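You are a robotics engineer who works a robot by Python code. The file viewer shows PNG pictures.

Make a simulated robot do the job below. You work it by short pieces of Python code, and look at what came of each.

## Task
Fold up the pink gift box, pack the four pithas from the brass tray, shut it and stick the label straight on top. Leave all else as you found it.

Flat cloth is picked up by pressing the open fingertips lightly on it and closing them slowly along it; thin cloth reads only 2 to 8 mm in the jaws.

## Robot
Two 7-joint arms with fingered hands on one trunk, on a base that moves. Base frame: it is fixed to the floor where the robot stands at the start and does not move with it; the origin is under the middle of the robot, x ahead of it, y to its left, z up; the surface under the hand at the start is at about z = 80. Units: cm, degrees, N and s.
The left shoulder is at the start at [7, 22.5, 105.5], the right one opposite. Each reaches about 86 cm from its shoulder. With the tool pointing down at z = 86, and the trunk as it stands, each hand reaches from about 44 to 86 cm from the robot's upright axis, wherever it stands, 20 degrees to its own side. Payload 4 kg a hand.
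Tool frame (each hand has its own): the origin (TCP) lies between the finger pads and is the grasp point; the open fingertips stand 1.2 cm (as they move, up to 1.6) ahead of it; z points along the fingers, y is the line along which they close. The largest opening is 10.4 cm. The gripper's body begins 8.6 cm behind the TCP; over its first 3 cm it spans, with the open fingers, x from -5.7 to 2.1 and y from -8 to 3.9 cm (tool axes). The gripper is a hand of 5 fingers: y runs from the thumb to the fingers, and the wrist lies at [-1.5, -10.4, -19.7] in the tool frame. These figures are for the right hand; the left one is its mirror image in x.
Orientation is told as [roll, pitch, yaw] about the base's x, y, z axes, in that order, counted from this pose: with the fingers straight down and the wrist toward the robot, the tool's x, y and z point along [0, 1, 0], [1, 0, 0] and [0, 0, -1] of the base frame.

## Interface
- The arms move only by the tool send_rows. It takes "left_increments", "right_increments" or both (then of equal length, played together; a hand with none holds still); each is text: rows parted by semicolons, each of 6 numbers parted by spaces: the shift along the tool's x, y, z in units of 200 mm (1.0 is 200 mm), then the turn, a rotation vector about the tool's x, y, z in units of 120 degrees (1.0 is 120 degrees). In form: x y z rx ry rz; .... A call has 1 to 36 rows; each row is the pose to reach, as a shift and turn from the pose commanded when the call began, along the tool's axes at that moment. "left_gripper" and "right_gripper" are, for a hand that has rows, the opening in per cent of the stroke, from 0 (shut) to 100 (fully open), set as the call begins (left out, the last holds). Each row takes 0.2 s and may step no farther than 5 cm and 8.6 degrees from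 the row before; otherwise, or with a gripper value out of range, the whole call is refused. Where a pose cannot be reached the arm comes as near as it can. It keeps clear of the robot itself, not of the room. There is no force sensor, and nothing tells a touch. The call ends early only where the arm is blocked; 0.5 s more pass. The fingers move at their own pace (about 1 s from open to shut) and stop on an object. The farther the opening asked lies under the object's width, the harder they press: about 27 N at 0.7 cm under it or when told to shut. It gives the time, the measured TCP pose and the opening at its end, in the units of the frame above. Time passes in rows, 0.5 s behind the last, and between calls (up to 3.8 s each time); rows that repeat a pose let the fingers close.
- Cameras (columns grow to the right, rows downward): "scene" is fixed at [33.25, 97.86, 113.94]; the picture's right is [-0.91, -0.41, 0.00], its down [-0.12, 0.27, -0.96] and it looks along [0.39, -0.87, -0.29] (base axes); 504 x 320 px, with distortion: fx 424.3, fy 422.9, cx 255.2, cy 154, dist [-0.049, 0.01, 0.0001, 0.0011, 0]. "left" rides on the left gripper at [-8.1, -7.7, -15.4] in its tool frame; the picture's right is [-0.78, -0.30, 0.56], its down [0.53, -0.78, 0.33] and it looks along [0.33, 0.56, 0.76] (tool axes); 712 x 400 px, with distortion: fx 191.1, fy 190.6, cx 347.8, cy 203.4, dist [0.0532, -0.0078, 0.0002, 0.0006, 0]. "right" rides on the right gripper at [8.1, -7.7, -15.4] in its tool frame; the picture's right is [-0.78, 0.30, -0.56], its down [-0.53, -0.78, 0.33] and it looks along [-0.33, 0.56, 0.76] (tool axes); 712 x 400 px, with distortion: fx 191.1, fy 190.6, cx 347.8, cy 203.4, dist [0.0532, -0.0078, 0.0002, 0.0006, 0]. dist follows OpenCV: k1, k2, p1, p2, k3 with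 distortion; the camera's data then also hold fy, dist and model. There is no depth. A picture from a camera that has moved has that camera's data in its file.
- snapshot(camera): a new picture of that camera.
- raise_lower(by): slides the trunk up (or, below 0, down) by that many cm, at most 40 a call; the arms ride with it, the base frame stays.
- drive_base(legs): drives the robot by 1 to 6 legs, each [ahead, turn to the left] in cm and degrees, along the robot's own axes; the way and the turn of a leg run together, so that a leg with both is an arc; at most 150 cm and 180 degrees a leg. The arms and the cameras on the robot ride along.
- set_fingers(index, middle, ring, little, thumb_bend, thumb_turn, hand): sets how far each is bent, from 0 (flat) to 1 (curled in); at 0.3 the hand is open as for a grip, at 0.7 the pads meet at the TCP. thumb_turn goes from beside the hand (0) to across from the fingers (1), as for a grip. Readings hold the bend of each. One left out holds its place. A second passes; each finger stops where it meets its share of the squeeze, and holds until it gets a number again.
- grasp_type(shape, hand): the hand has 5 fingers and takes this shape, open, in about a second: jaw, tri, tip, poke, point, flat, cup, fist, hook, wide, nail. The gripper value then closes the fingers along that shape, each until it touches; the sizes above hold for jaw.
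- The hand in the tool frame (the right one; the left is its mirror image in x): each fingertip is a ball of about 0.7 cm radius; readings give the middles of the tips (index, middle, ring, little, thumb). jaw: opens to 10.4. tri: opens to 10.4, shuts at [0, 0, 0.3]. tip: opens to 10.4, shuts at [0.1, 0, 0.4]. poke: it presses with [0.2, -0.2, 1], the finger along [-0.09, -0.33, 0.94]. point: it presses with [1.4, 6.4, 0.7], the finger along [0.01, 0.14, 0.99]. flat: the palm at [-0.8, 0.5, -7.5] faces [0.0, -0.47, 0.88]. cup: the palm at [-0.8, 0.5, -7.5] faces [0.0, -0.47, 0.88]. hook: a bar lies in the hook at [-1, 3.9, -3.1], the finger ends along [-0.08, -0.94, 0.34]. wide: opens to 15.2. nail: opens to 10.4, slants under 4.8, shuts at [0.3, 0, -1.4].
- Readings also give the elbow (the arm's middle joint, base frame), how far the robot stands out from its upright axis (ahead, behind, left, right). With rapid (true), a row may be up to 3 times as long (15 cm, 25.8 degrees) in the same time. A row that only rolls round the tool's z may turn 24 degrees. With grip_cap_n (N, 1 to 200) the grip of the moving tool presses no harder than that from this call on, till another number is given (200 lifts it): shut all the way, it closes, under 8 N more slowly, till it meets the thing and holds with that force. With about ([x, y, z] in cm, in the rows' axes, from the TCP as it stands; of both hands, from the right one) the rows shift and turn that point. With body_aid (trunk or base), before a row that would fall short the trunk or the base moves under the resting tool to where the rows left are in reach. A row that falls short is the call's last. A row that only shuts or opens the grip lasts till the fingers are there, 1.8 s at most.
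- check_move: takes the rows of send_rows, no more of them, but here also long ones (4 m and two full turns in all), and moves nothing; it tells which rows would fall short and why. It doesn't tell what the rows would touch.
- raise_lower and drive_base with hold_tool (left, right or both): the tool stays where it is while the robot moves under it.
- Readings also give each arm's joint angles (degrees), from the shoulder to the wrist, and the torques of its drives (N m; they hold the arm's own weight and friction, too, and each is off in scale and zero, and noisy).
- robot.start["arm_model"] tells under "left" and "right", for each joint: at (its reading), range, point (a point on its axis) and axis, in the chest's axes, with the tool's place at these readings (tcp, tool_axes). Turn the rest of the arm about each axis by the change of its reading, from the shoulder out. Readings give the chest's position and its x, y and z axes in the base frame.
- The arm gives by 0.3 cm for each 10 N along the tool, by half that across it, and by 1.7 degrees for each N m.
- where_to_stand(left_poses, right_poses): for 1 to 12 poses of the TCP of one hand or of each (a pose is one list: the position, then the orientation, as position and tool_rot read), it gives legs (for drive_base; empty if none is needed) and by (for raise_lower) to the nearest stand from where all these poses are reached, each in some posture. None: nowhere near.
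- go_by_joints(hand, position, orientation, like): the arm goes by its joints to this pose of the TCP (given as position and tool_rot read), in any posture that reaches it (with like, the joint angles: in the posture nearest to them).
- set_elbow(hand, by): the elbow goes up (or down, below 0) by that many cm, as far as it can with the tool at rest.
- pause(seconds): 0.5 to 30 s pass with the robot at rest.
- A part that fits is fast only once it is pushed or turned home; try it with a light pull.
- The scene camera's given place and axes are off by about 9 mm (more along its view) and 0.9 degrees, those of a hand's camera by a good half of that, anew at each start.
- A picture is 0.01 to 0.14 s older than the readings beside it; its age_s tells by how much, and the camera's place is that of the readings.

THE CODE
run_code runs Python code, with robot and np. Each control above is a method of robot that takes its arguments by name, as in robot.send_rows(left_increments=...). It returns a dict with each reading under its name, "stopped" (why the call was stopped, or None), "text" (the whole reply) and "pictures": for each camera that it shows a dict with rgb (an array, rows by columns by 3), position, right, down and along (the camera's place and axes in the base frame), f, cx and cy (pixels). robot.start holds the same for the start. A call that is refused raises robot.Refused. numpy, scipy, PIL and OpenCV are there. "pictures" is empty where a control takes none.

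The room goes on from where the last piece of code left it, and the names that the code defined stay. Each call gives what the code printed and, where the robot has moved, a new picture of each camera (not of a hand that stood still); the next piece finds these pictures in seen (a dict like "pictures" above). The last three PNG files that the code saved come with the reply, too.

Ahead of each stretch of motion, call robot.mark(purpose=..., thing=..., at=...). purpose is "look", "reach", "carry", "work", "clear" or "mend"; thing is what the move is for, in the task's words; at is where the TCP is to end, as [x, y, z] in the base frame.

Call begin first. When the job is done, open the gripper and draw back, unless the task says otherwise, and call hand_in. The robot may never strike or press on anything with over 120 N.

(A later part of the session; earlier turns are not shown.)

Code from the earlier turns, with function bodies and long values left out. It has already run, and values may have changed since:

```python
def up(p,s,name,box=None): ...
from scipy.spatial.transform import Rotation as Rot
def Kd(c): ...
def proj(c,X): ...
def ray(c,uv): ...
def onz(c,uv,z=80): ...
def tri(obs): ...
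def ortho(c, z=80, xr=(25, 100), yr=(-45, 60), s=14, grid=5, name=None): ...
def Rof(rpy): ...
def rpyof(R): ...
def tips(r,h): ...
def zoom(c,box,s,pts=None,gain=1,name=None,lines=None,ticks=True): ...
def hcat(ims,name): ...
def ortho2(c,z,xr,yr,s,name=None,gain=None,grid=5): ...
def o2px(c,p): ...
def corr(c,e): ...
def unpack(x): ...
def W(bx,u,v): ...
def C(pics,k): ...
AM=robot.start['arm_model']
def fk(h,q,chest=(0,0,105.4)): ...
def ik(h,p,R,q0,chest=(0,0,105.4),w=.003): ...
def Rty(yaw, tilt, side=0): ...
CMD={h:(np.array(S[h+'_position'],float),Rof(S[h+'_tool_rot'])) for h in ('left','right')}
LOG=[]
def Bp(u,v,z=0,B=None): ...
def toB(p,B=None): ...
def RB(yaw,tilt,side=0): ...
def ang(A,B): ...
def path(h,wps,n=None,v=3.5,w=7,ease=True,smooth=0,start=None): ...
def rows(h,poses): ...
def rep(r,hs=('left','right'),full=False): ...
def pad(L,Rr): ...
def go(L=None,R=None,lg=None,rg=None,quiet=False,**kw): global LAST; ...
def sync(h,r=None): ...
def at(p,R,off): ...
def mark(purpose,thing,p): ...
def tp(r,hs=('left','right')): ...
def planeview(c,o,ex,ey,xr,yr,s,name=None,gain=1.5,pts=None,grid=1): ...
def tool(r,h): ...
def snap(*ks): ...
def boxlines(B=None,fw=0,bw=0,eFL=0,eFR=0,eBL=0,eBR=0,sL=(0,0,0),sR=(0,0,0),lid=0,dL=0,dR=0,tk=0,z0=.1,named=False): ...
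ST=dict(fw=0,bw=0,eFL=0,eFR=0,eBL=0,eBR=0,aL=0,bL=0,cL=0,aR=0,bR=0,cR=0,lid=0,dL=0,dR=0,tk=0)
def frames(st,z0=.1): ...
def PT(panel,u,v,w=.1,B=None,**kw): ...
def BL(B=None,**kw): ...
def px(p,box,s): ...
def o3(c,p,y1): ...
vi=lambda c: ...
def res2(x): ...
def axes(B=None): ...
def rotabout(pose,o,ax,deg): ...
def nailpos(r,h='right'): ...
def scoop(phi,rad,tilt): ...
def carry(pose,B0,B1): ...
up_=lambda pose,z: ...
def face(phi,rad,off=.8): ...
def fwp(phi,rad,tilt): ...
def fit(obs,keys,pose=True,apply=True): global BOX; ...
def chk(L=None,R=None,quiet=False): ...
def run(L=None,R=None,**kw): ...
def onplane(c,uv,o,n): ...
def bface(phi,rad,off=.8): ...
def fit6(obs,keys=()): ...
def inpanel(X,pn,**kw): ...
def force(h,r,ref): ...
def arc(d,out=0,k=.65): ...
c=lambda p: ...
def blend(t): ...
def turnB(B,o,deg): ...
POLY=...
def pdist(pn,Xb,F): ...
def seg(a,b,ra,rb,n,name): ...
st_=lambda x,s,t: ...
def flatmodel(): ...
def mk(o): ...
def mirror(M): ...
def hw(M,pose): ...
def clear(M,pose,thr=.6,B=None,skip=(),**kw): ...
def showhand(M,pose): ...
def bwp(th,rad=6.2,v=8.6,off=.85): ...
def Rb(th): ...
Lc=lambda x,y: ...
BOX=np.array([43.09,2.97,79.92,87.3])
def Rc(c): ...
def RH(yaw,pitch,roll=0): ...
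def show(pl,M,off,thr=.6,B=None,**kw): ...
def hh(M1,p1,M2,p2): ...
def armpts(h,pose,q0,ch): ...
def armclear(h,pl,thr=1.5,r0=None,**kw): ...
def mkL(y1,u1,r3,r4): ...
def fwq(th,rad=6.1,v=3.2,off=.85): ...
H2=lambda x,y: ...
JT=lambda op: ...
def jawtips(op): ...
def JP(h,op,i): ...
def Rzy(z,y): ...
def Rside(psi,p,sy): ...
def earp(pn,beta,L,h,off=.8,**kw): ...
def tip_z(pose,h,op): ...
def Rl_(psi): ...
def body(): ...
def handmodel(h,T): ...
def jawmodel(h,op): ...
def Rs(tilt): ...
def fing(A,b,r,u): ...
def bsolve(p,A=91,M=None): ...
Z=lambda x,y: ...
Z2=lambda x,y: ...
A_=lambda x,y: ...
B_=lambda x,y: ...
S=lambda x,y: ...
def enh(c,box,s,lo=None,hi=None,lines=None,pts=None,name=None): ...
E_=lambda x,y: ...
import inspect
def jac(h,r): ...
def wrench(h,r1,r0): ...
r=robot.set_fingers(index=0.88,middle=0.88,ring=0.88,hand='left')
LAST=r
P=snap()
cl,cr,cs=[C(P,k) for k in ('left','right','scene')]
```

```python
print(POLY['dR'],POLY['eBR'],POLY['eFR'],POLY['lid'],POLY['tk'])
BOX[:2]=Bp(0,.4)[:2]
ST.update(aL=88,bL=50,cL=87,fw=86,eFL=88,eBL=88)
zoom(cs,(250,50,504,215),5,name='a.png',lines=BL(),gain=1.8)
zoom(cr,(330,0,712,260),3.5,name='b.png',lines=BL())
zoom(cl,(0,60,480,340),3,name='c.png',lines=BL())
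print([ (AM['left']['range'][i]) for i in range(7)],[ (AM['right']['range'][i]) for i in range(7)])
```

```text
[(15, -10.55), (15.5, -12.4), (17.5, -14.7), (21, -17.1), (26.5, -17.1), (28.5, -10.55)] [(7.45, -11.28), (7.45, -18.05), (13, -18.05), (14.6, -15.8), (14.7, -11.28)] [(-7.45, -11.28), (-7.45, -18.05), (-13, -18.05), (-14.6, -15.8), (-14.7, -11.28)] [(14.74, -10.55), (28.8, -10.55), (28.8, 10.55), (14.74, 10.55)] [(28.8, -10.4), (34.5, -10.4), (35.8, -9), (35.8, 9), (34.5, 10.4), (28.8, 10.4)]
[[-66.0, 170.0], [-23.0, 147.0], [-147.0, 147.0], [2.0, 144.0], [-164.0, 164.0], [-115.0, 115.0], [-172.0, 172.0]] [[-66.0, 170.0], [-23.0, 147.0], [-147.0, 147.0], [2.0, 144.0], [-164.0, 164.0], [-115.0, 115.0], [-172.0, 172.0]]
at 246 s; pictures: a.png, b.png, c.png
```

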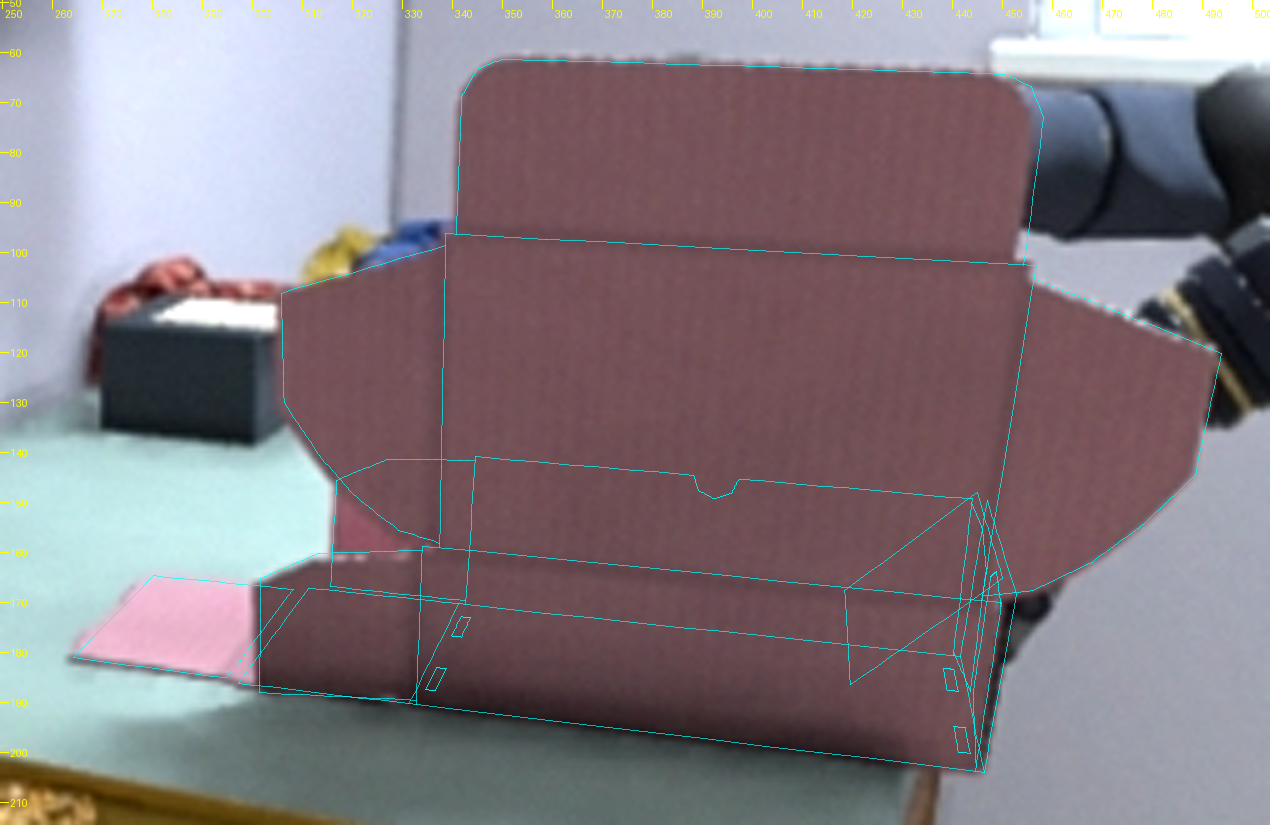

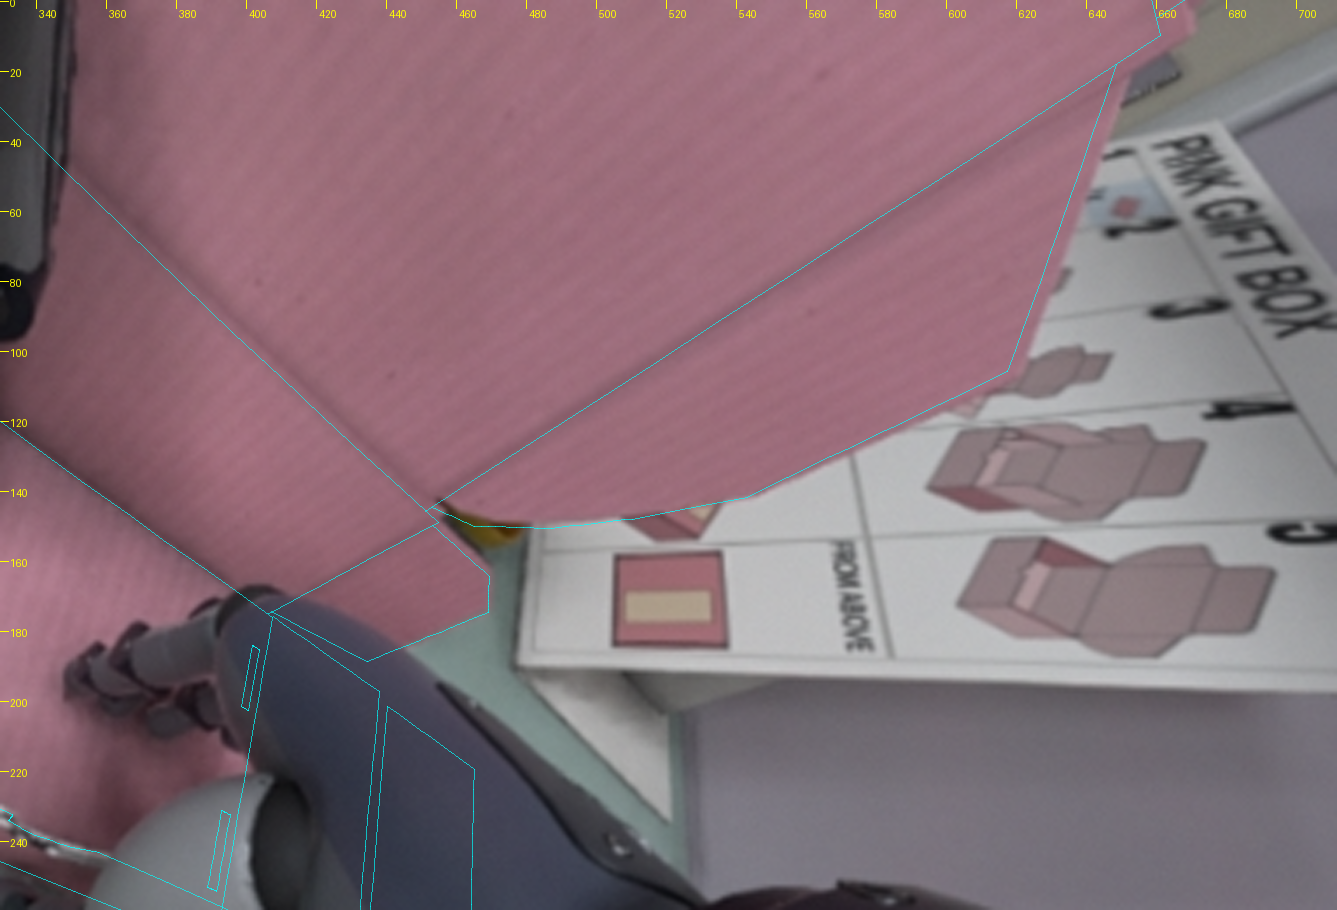

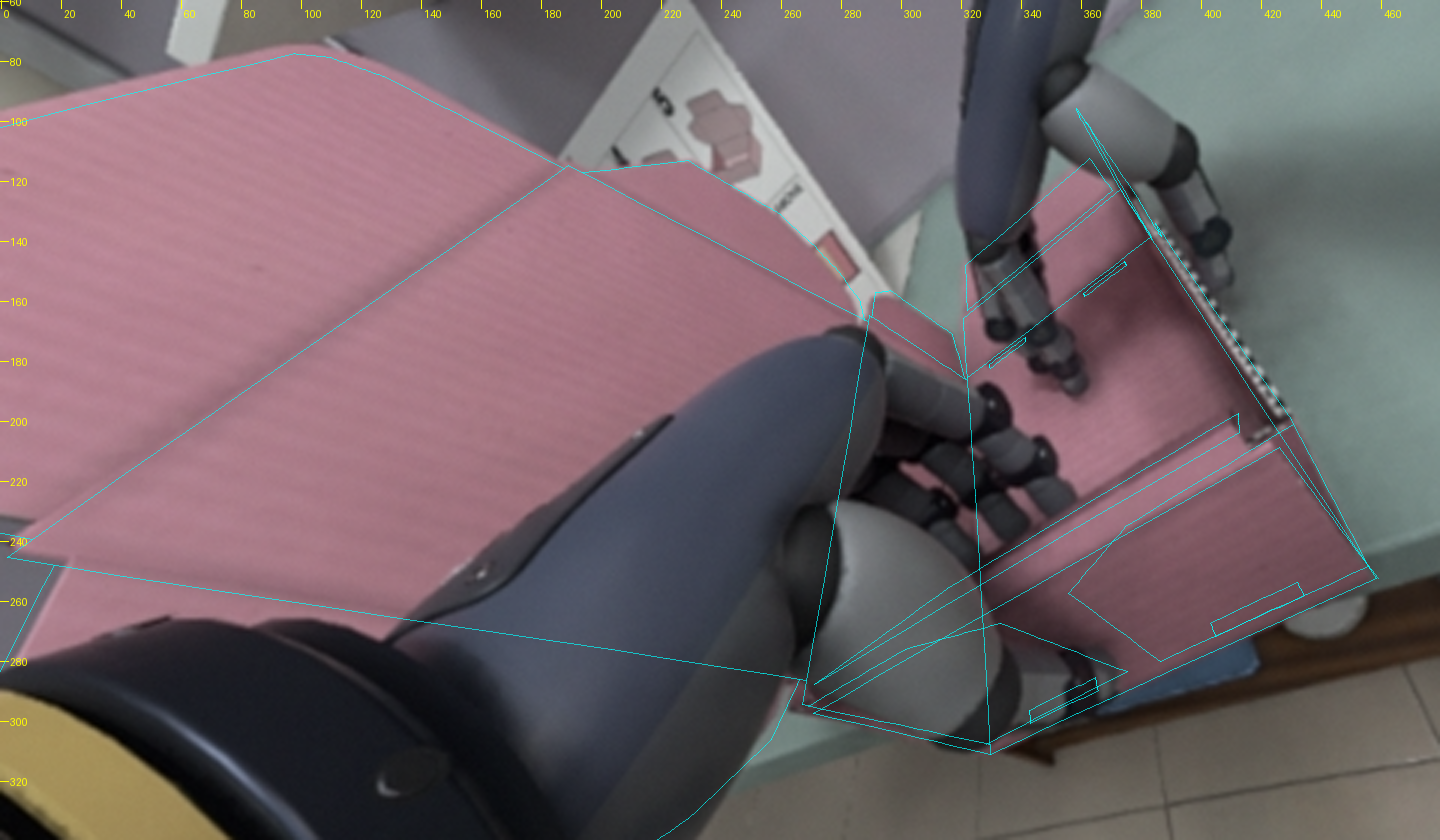

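```python
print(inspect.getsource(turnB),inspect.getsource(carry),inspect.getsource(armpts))
WT=np.array([[0.6,8.3,-1.2],[-1.1,8.3,-1.2],[-2.8,8.4,-1.6],[-4.4,7.7,-3.5],[0,-8.3,-1.3]])
MW=handmodel('right',WT)
piv=Bp(0.5,11)
B1=turnB(BOX,piv,-5);B1[0]+=2.9
print(B1,[ (np.round(Bp(u,11.7,B=B1)[0]-(32.9+.032*Bp(u,11.7,B=B1)[1]),2)) for u in(-7.25,7.25)])
def moveB(pose,B0,B1):
    Rz=Rot.from_euler('z',B1[3]-B0[3],degrees=True).as_matrix()
    return (Bp(*toB(pose[0],B0),B=B1),Rz@pose[1])
Lp=moveB(tool(LAST,'left'),BOX,B1)
Rp=(Bp(0,-16.2,4.6,B=B1),Rty(B1[3],0))
for cx in(-8,-5,-2,0):
  for cz in (115.5,119.5):
    ch=np.array([cx,0,cz])
    ql,el=ik('left',*Lp,np.array(LAST['left_joint angles']),ch);qr,er=ik('right',*Rp,np.array(LAST['right_joint angles']),ch)
    print(cx,cz,np.round(ql),round(el,2),np.round(qr),round(er,2))
```

```text
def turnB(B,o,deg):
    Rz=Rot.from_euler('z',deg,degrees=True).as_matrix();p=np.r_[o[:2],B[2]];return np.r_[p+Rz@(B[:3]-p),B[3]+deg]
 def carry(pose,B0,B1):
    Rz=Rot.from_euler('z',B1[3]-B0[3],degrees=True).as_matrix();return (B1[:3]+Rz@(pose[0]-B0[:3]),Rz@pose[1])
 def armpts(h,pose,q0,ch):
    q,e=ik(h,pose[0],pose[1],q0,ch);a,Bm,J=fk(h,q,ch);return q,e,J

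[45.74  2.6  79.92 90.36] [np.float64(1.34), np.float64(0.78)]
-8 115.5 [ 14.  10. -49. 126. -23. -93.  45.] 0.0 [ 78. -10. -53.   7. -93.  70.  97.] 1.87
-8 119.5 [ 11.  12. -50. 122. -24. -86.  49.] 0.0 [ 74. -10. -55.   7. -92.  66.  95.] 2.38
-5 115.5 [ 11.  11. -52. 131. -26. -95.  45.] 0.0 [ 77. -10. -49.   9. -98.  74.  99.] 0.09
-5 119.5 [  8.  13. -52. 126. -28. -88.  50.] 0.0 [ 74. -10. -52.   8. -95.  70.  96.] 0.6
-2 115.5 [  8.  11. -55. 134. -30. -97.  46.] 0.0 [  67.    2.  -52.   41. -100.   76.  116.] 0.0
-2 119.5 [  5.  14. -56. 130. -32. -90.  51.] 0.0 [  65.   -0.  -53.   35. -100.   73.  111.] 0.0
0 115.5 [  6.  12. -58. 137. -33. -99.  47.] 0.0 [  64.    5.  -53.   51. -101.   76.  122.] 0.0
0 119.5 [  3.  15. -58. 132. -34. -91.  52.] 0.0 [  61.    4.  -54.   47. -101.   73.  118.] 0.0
at 246 s; pictures: none, as the robot has not moved
```

```python
L0=tool(LAST,'left');B0=BOX.copy()
L1=carry(L0,B0,B1)
pL=path('left',[L0],n=2)
pL+= [L0]*1+path('left',[L1],n=7,start=L0)
R1=(Bp(-2.1,-17.8,10.6,B=B1)-[14,0,0],Rty(B1[3]-18,0))
Rm=(CMD['right'][0]+[0,0,1.3],CMD['right'][1])
Rm2=(np.array([47.3,-2.2,88.5]),Rty(B1[3]-5,-6))
pR=path('right',[Rm],n=2,ease=False)+path('right',[Rm2,R1],n=8,start=Rm,smooth=.4)
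MR=jawmodel('right',100)
for i,(a,b) in enumerate(zip(pL,pR)):
    f=max(0,min(1,np.linalg.norm(a[0]-L0[0])/np.linalg.norm(L1[0]-L0[0])));Bi=B0+(B1-B0)*f
    print(i,np.round(toB(b[0],Bi),1),clear(MR,b,.5,B=Bi),hh(jawmodel('left',40),a,MR,b)[0])
print(chk(pL,pR))
```

```text
0 [-6.7 -2.5  1.6] {'idx-base+': -0.6, 'ring-base+': -0.3, 'mid-base+': -0.7, 'idx-table': -0.4, 'ring-table': -0.1, 'mid-table': -0.5} 5.7
1 [-6.8 -2.8  2.3] {'idx-base+': 0.1, 'ring-base+': 0.4, 'mid-base+': 0.0, 'idx-table': 0.2, 'mid-table': 0.2} 5.6
2 [-6.7 -3.   3.3] {} 5.8
3 [-6.4 -3.1  5.3] {} 6.1
4 [-5.9 -3.1  7.3] {} 6.4
5 [-5.2 -3.1  8.7] {} 6.7
6 [-4.2 -3.4  9.4] {} 7.3
7 [-3.2 -3.6 10. ] {} 7.8
8 [-2.4 -3.7 10.4] {} 8.2
9 [-2.  -3.8 10.6] {} 8.4
10 rows: every row is in reach
True
at 246 s; pictures: scene
```

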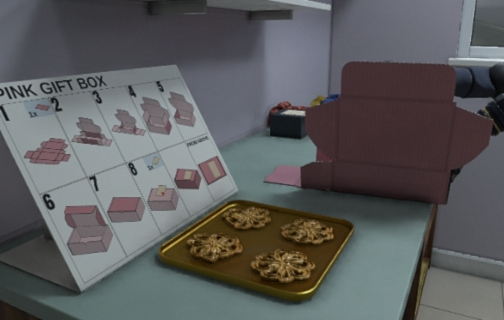

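```python
mark('mend','pink gift box',R1[0])
r=run(L=pL,R=pR,rg=100)
BOX=B1.copy()
r=robot.grasp_type(shape='wide',hand='right');LAST=r;rep(r,['right'])
P=snap()
cl,cr,cs=[C(P,k) for k in ('left','right','scene')]
zoom(cs,(250,50,504,215),5,name='a.png',lines=BL(),gain=1.8)
zoom(cr,(0,0,712,400),2,name='b.png',lines=BL())
zoom(cl,(0,60,480,340),3,name='c.png',lines=BL())
```

```text
t 248.3 chest [-15.92, 0.07, 115.51]
left pos [37.48  3.22 85.13] err [0.21 0.07 0.17] rot err [-0.   0.3  0.3] open 3.65 fingers elbow [7.38, 27.83, 87.14]
   q [27.2, 12.2, -48.0, 113.7, -11.4, -88.6, 49.2] tq [9.39, -1.78, 2.52, 4.15, -0.29, 0.17, 0.11]
   bend [0.71, 0.69, 0.73, 0.5, 0.45, 0.98] tips [[-1.0, 0.45, 0.12], [1.08, 0.72, 0.44], [2.48, 0.19, -0.52], [4.34, 3.65, -1.23], [-0.22, -4.51, 0.31]]
   tips in box [[-0.87, 4.98, 5.21], [1.18, 4.47, 4.98], [2.63, 5.13, 5.76], [4.25, 1.85, 7.37], [0.27, 9.63, 3.71]]
right pos [49.41  0.69 90.66] err [-0.14  0.08  0.14] rot err [-0.22 -0.04  0.24] open 9.77 jaw elbow [21.97, -26.4, 104.45]
   q [67.9, 9.1, -52.3, 56.9, -105.7, 73.8, 142.6] tq [18.18, -0.53, 4.9, 3.13, 0.54, -0.9, -0.16]
   bend [0.31, 0.3, 0.3, 0.31, 0.34, 0.97] tips [[0.59, 5.73, 0.29], [-1.23, 5.89, 0.37], [-2.84, 5.94, 0.08], [-4.32, 5.56, -1.88], [0.0, -5.88, 0.17]]
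   tips in box [[2.04, -7.95, 10.43], [1.49, -9.69, 10.35], [0.91, -11.19, 10.64], [-0.0, -12.41, 12.61], [-8.89, -4.0, 10.59]]
t 249.2 chest [-15.92, 0.06, 115.51]
right pos [49.4   0.67 90.63] err [-0.15  0.06  0.11] rot err [-0.16  0.16  0.34] open 15.13 wide elbow [21.97, -26.4, 104.45]
   q [67.9, 9.1, -52.3, 56.9, -105.7, 73.8, 142.5] tq [18.1, 0.02, 5.71, 3.41, 0.66, -0.92, -0.15]
   bend [0.15, 0.17, 0.15, 0.03, 0.0, 1.0] tips [[0.58, 8.2, -1.35], [-1.11, 8.25, -1.18], [-2.76, 8.12, -1.4], [-4.48, 7.47, -3.43], [0.05, -8.32, -1.47]]
   tips in box [[6.04, -5.59, 12.03], [5.58, -7.21, 11.86], [4.95, -8.74, 12.08], [3.82, -10.19, 14.11], [-9.86, -1.08, 12.21]]
at 249 s; pictures: scene, right, left, a.png, b.png, c.png
```

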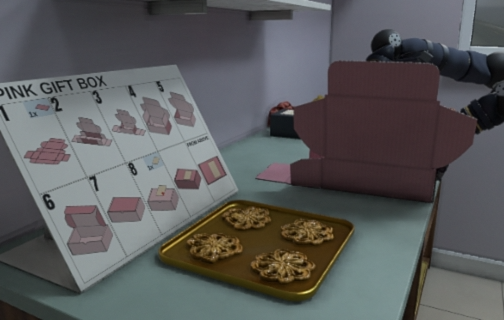

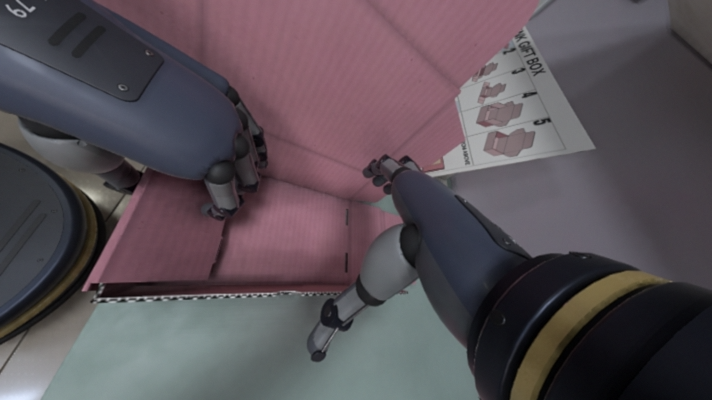

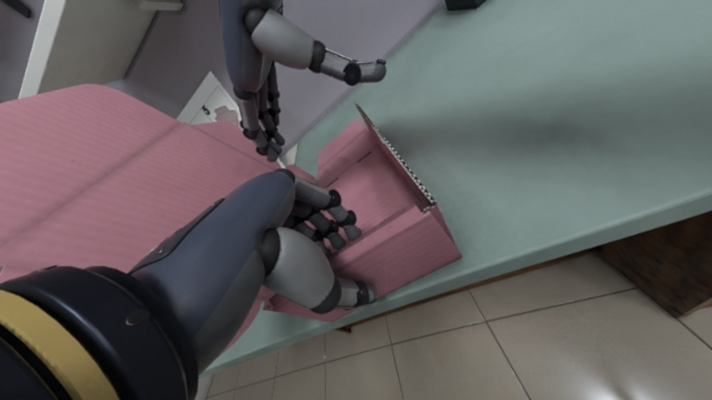

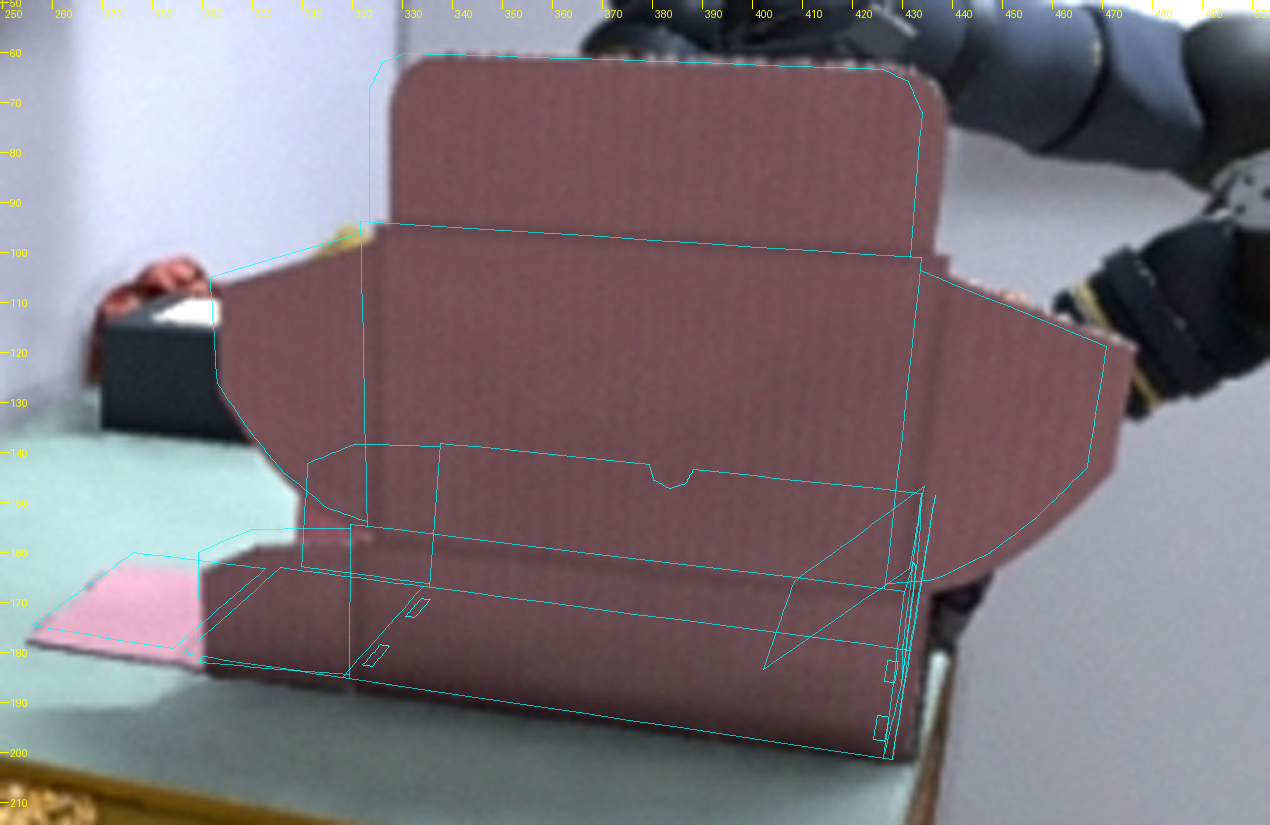

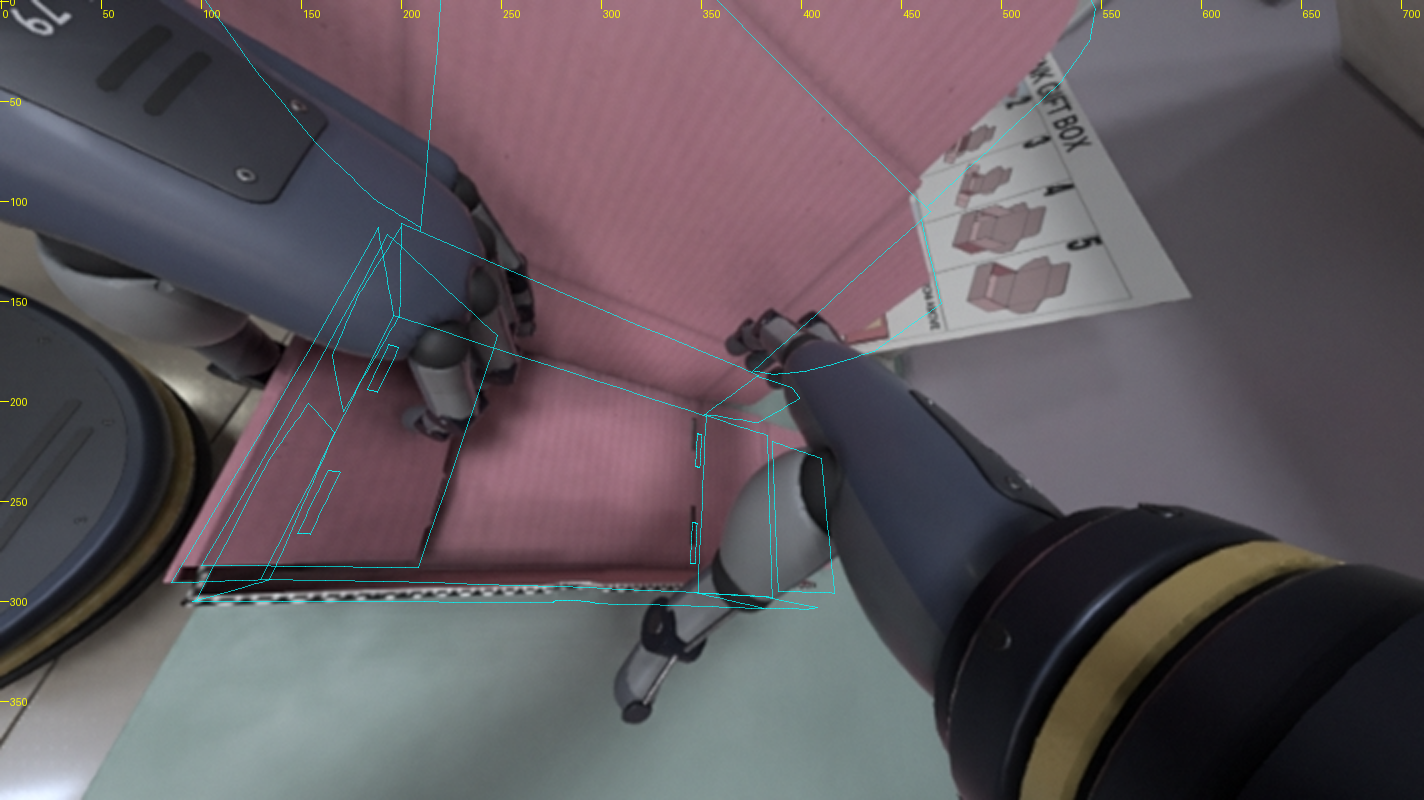

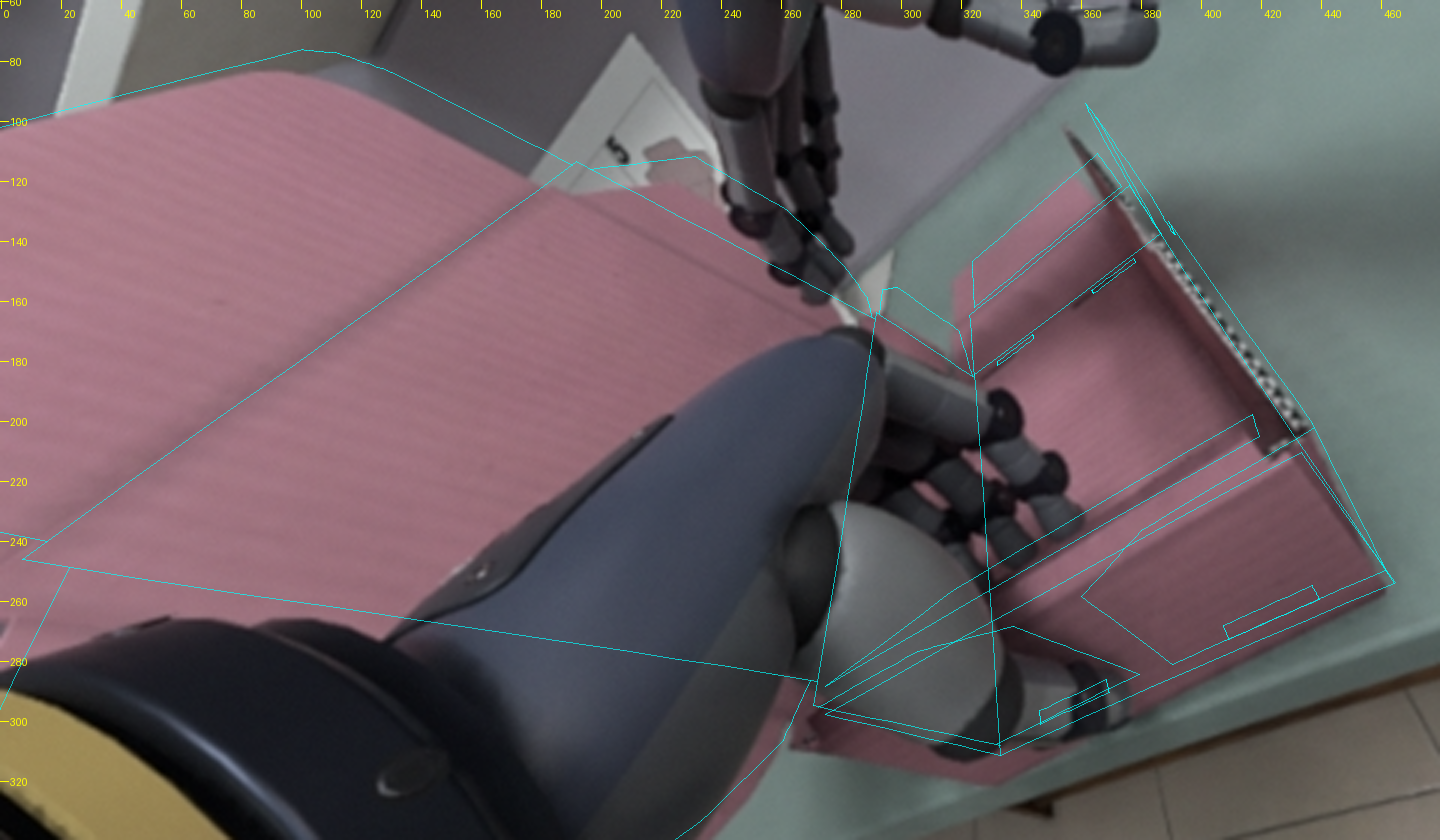

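```python
enh(cs,(250,140,450,210),7,name='a.png')
enh(cr,(330,150,440,310),6,name='b.png')
enh(cl,(300,90,480,330),5,name='c.png')
```

```text
at 249 s; pictures: a.png, b.png, c.png
```

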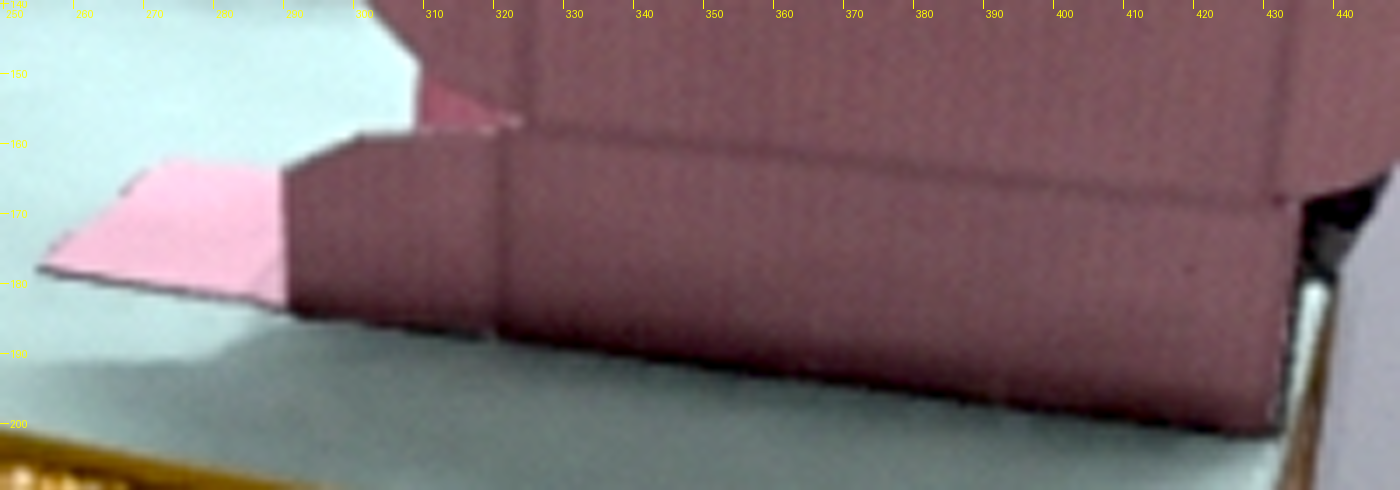

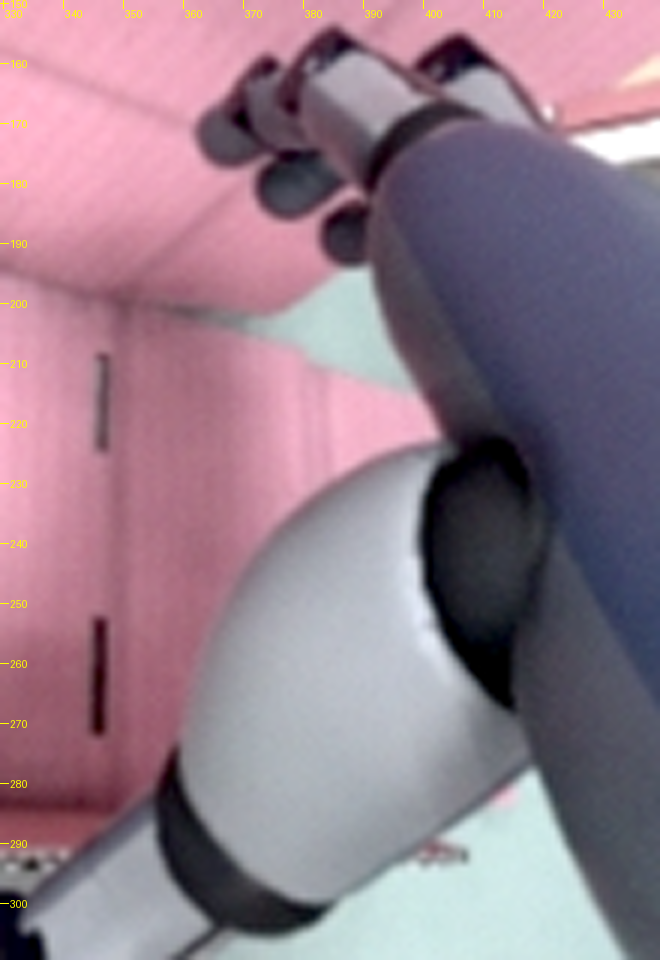

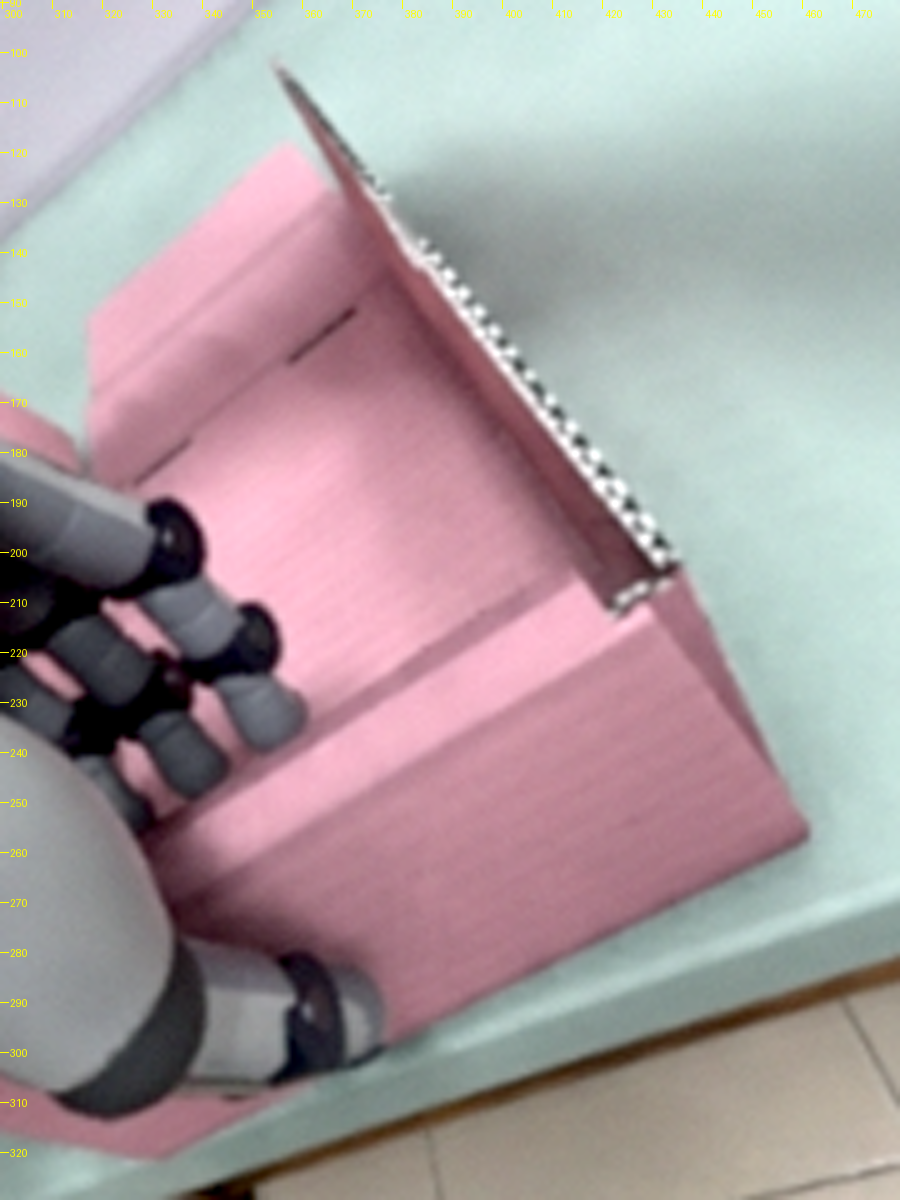

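```python
obs=[(cs,'iwR',(6.6,-27.15),(253,178)),(cs,'iwR',(-6.6,-27.15),(272,162.5)),(cs,'bw',(14.72,-11.28),(320.5,158.5)),(cs,'base',(7.25,-11.28,0),(320,188)),
(cs,'eBR',(14.6,-15.8),(299.5,159)),(cs,'eBR',(13,-18.05),(288.5,164)),(cs,'base',(7.25,11.5,0),(432,202)),(cs,'dR',(26.5,-17.1),(292.5,107)),(cs,'dL',(26.5,17.1),(476,118.5)),
(cr,'base',(5.3,-11,.15),(346.5,208)),(cr,'base',(2.3,-11,.15),(346.3,224.5)),(cr,'base',(-2.3,-11,.15),(346,252.5)),(cr,'base',(-5.3,-11,.15),(345.7,271.5)),
(cl,'base',(-7.25,11.68,0),(461.5,256)),(cl,'base',(7.25,11.68,0),(332,321)),(cl,'iwR',(-6.6,-27.15),(357.5,118)),(cl,'iwR',(6.6,-27.15),(317,153)),(cl,'base',(-5.3,-11,.15),(370.5,151.5)),
(cl,'fw',(-14.72,11.28),(434.5,203)),(cr,'fw',(-14.72,11.28),(94,301)),(cl,'eFR',(-14.6,-15.8),(354.5,102)),(cr,'eFR',(-13,-18.05),(407,291.5))]
fit(obs,['fw','bw','lid','eBR','eFR'])
print(np.round(toB(tips(LAST,'left')),2))
WT=np.array(LAST['right_fingertips']);MW=handmodel('right',WT)
zoom(cs,(250,50,504,215),5,name='a.png',lines=BL(),gain=1.8)
zoom(cr,(0,0,712,400),2,name='b.png',lines=BL())
showhand_=inspect.getsource(showhand);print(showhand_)
```

```text
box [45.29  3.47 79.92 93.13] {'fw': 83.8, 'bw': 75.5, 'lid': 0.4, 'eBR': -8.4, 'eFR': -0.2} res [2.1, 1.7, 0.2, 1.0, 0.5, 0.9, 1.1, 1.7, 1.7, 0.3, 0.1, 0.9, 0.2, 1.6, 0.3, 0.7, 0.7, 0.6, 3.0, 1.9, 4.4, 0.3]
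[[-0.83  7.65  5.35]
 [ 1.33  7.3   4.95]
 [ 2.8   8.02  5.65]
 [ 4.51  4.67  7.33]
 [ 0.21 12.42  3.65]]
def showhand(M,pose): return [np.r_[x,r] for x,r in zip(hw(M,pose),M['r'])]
at 249 s; pictures: a.png, b.png
```

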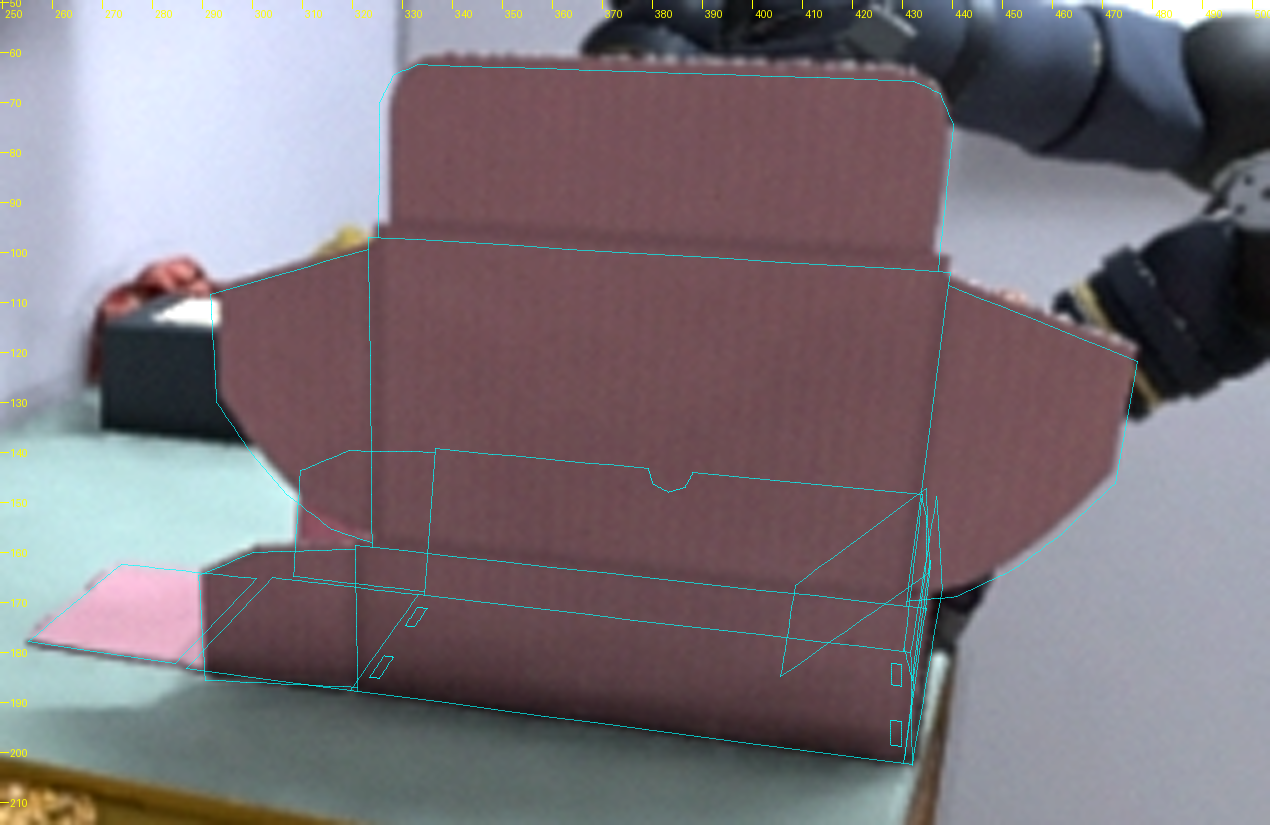

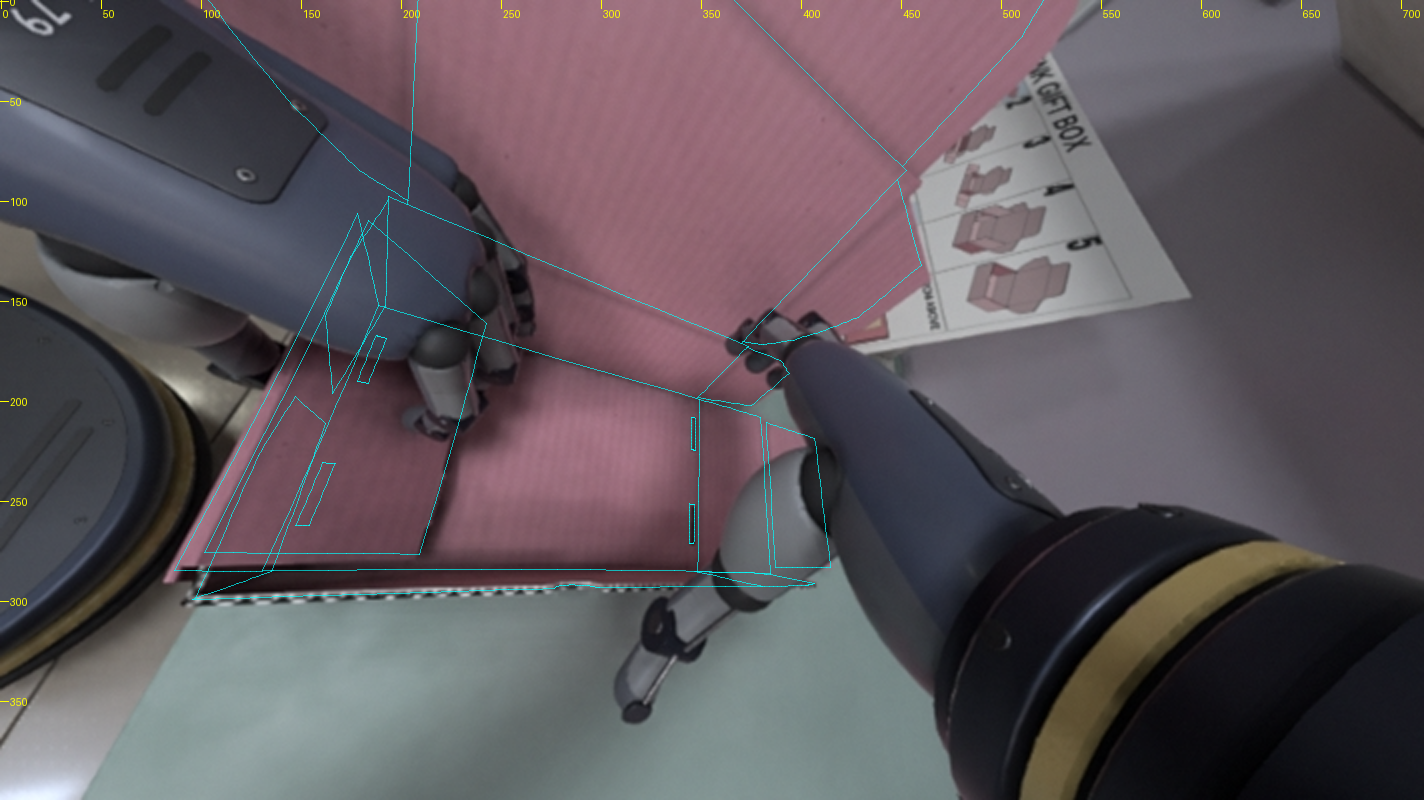

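```python
enh(cr,(250,110,400,215),8,name='a.png')
```

```text
at 249 s; pictures: a.png
```

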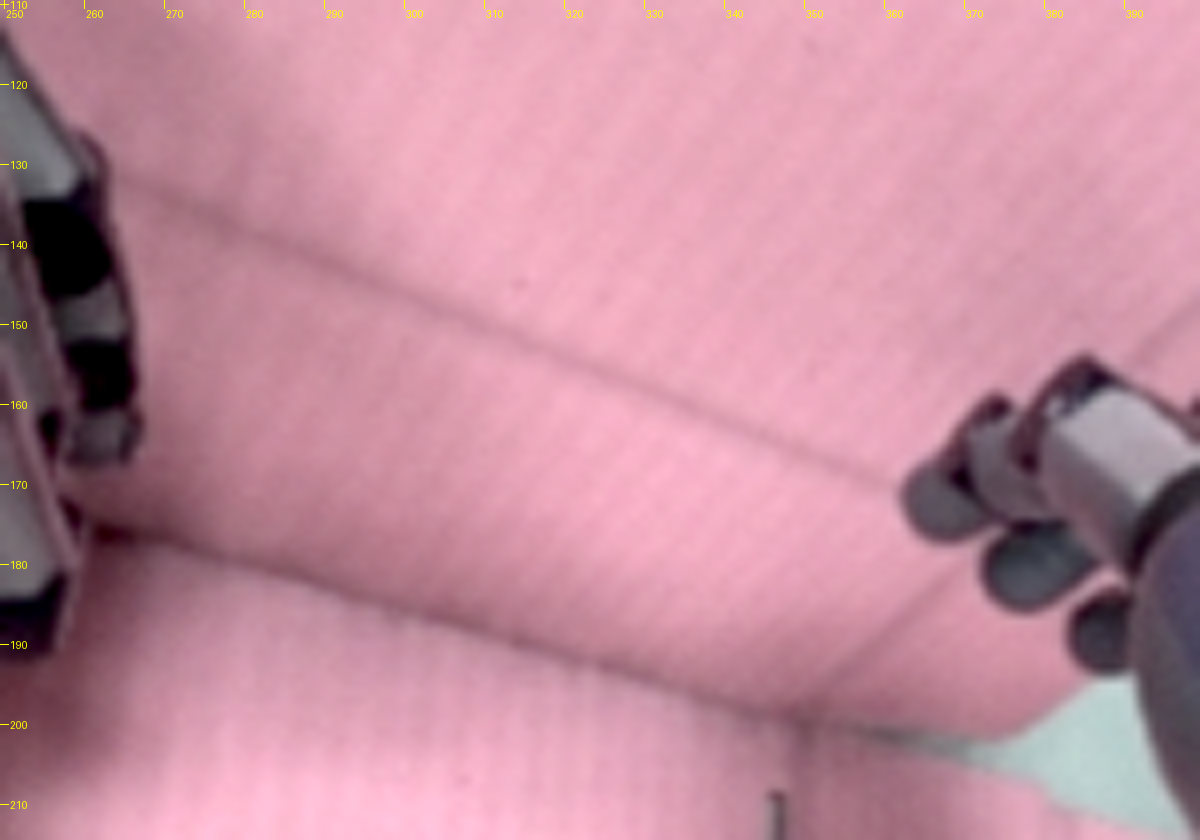

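```python
obs2=obs+[(cr,'bw',((14.74,-10,.15),(14.74,10,.15)),(275,137)),(cr,'bw',((14.74,-10,.15),(14.74,10,.15)),(355,168.5)),(cr,'base',((7.2,-10,.15),(7.2,10,.15)),(275,178.3)),(cr,'base',((7.2,-10,.15),(7.2,10,.15)),(340,198)),(cr,'eBR',(7.45,-18.05),(375,202)),(cr,'lid',(28.8,-10.55),(459,93)),(cl,'lid',(28.8,-10.55),(184,123)),(cs,'lid',(28.8,10.55),(439,100.5)),(cs,'lid',(28.8,-10.55),(324,94))]
x=fit6(obs2,['fw','bw','lid','eBR','eFR'])
fit(obs2,['fw','bw','lid','eBR','eFR'])
```

```text
[ 45.3    3.44  79.94   0.27   0.42  93.04  83.42  80.05  -0.56 -10.21   0.28] [2.2 1.8 0.7 1.1 1.2 1.  1.1 3.  2.9 0.7 0.3 0.6 0.1 1.  0.1 1.  1.4 0.8 3.3 1.8 4.4 0.3 1.1 0.2 0.2 0.8 0.3 1.3 0.7 0.8 1. ]
box [45.33  3.44 79.92 92.97] {'fw': 83.7, 'bw': 79.4, 'lid': -0.1, 'eBR': -10.9, 'eFR': 0.6} res [2.1, 1.8, 1.1, 0.8, 1.5, 0.9, 1.2, 3.6, 2.7, 0.8, 0.4, 0.5, 0.2, 1.4, 0.3, 1.2, 0.8, 0.8, 3.0, 2.1, 4.5, 0.4, 1.3, 0.6, 0.3, 1.0, 0.6, 1.2, 1.6, 0.8, 0.7]
at 249 s; pictures: none, as the robot has not moved
```

```python
Tp=tool(LAST,'right')
def toT(X,Tp): return (X-Tp[0])@Tp[1]
zoom(cl,(200,0,400,180),6,name='a.png',pts=showhand(MW,Tp),gain=1.5)
zoom(cl,(200,0,400,180),6,name='b.png',gain=1.8)
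zoom(cr,(290,140,450,380),5,name='c.png',gain=1.5)
```

```text
at 249 s; pictures: a.png, b.png, c.png
```

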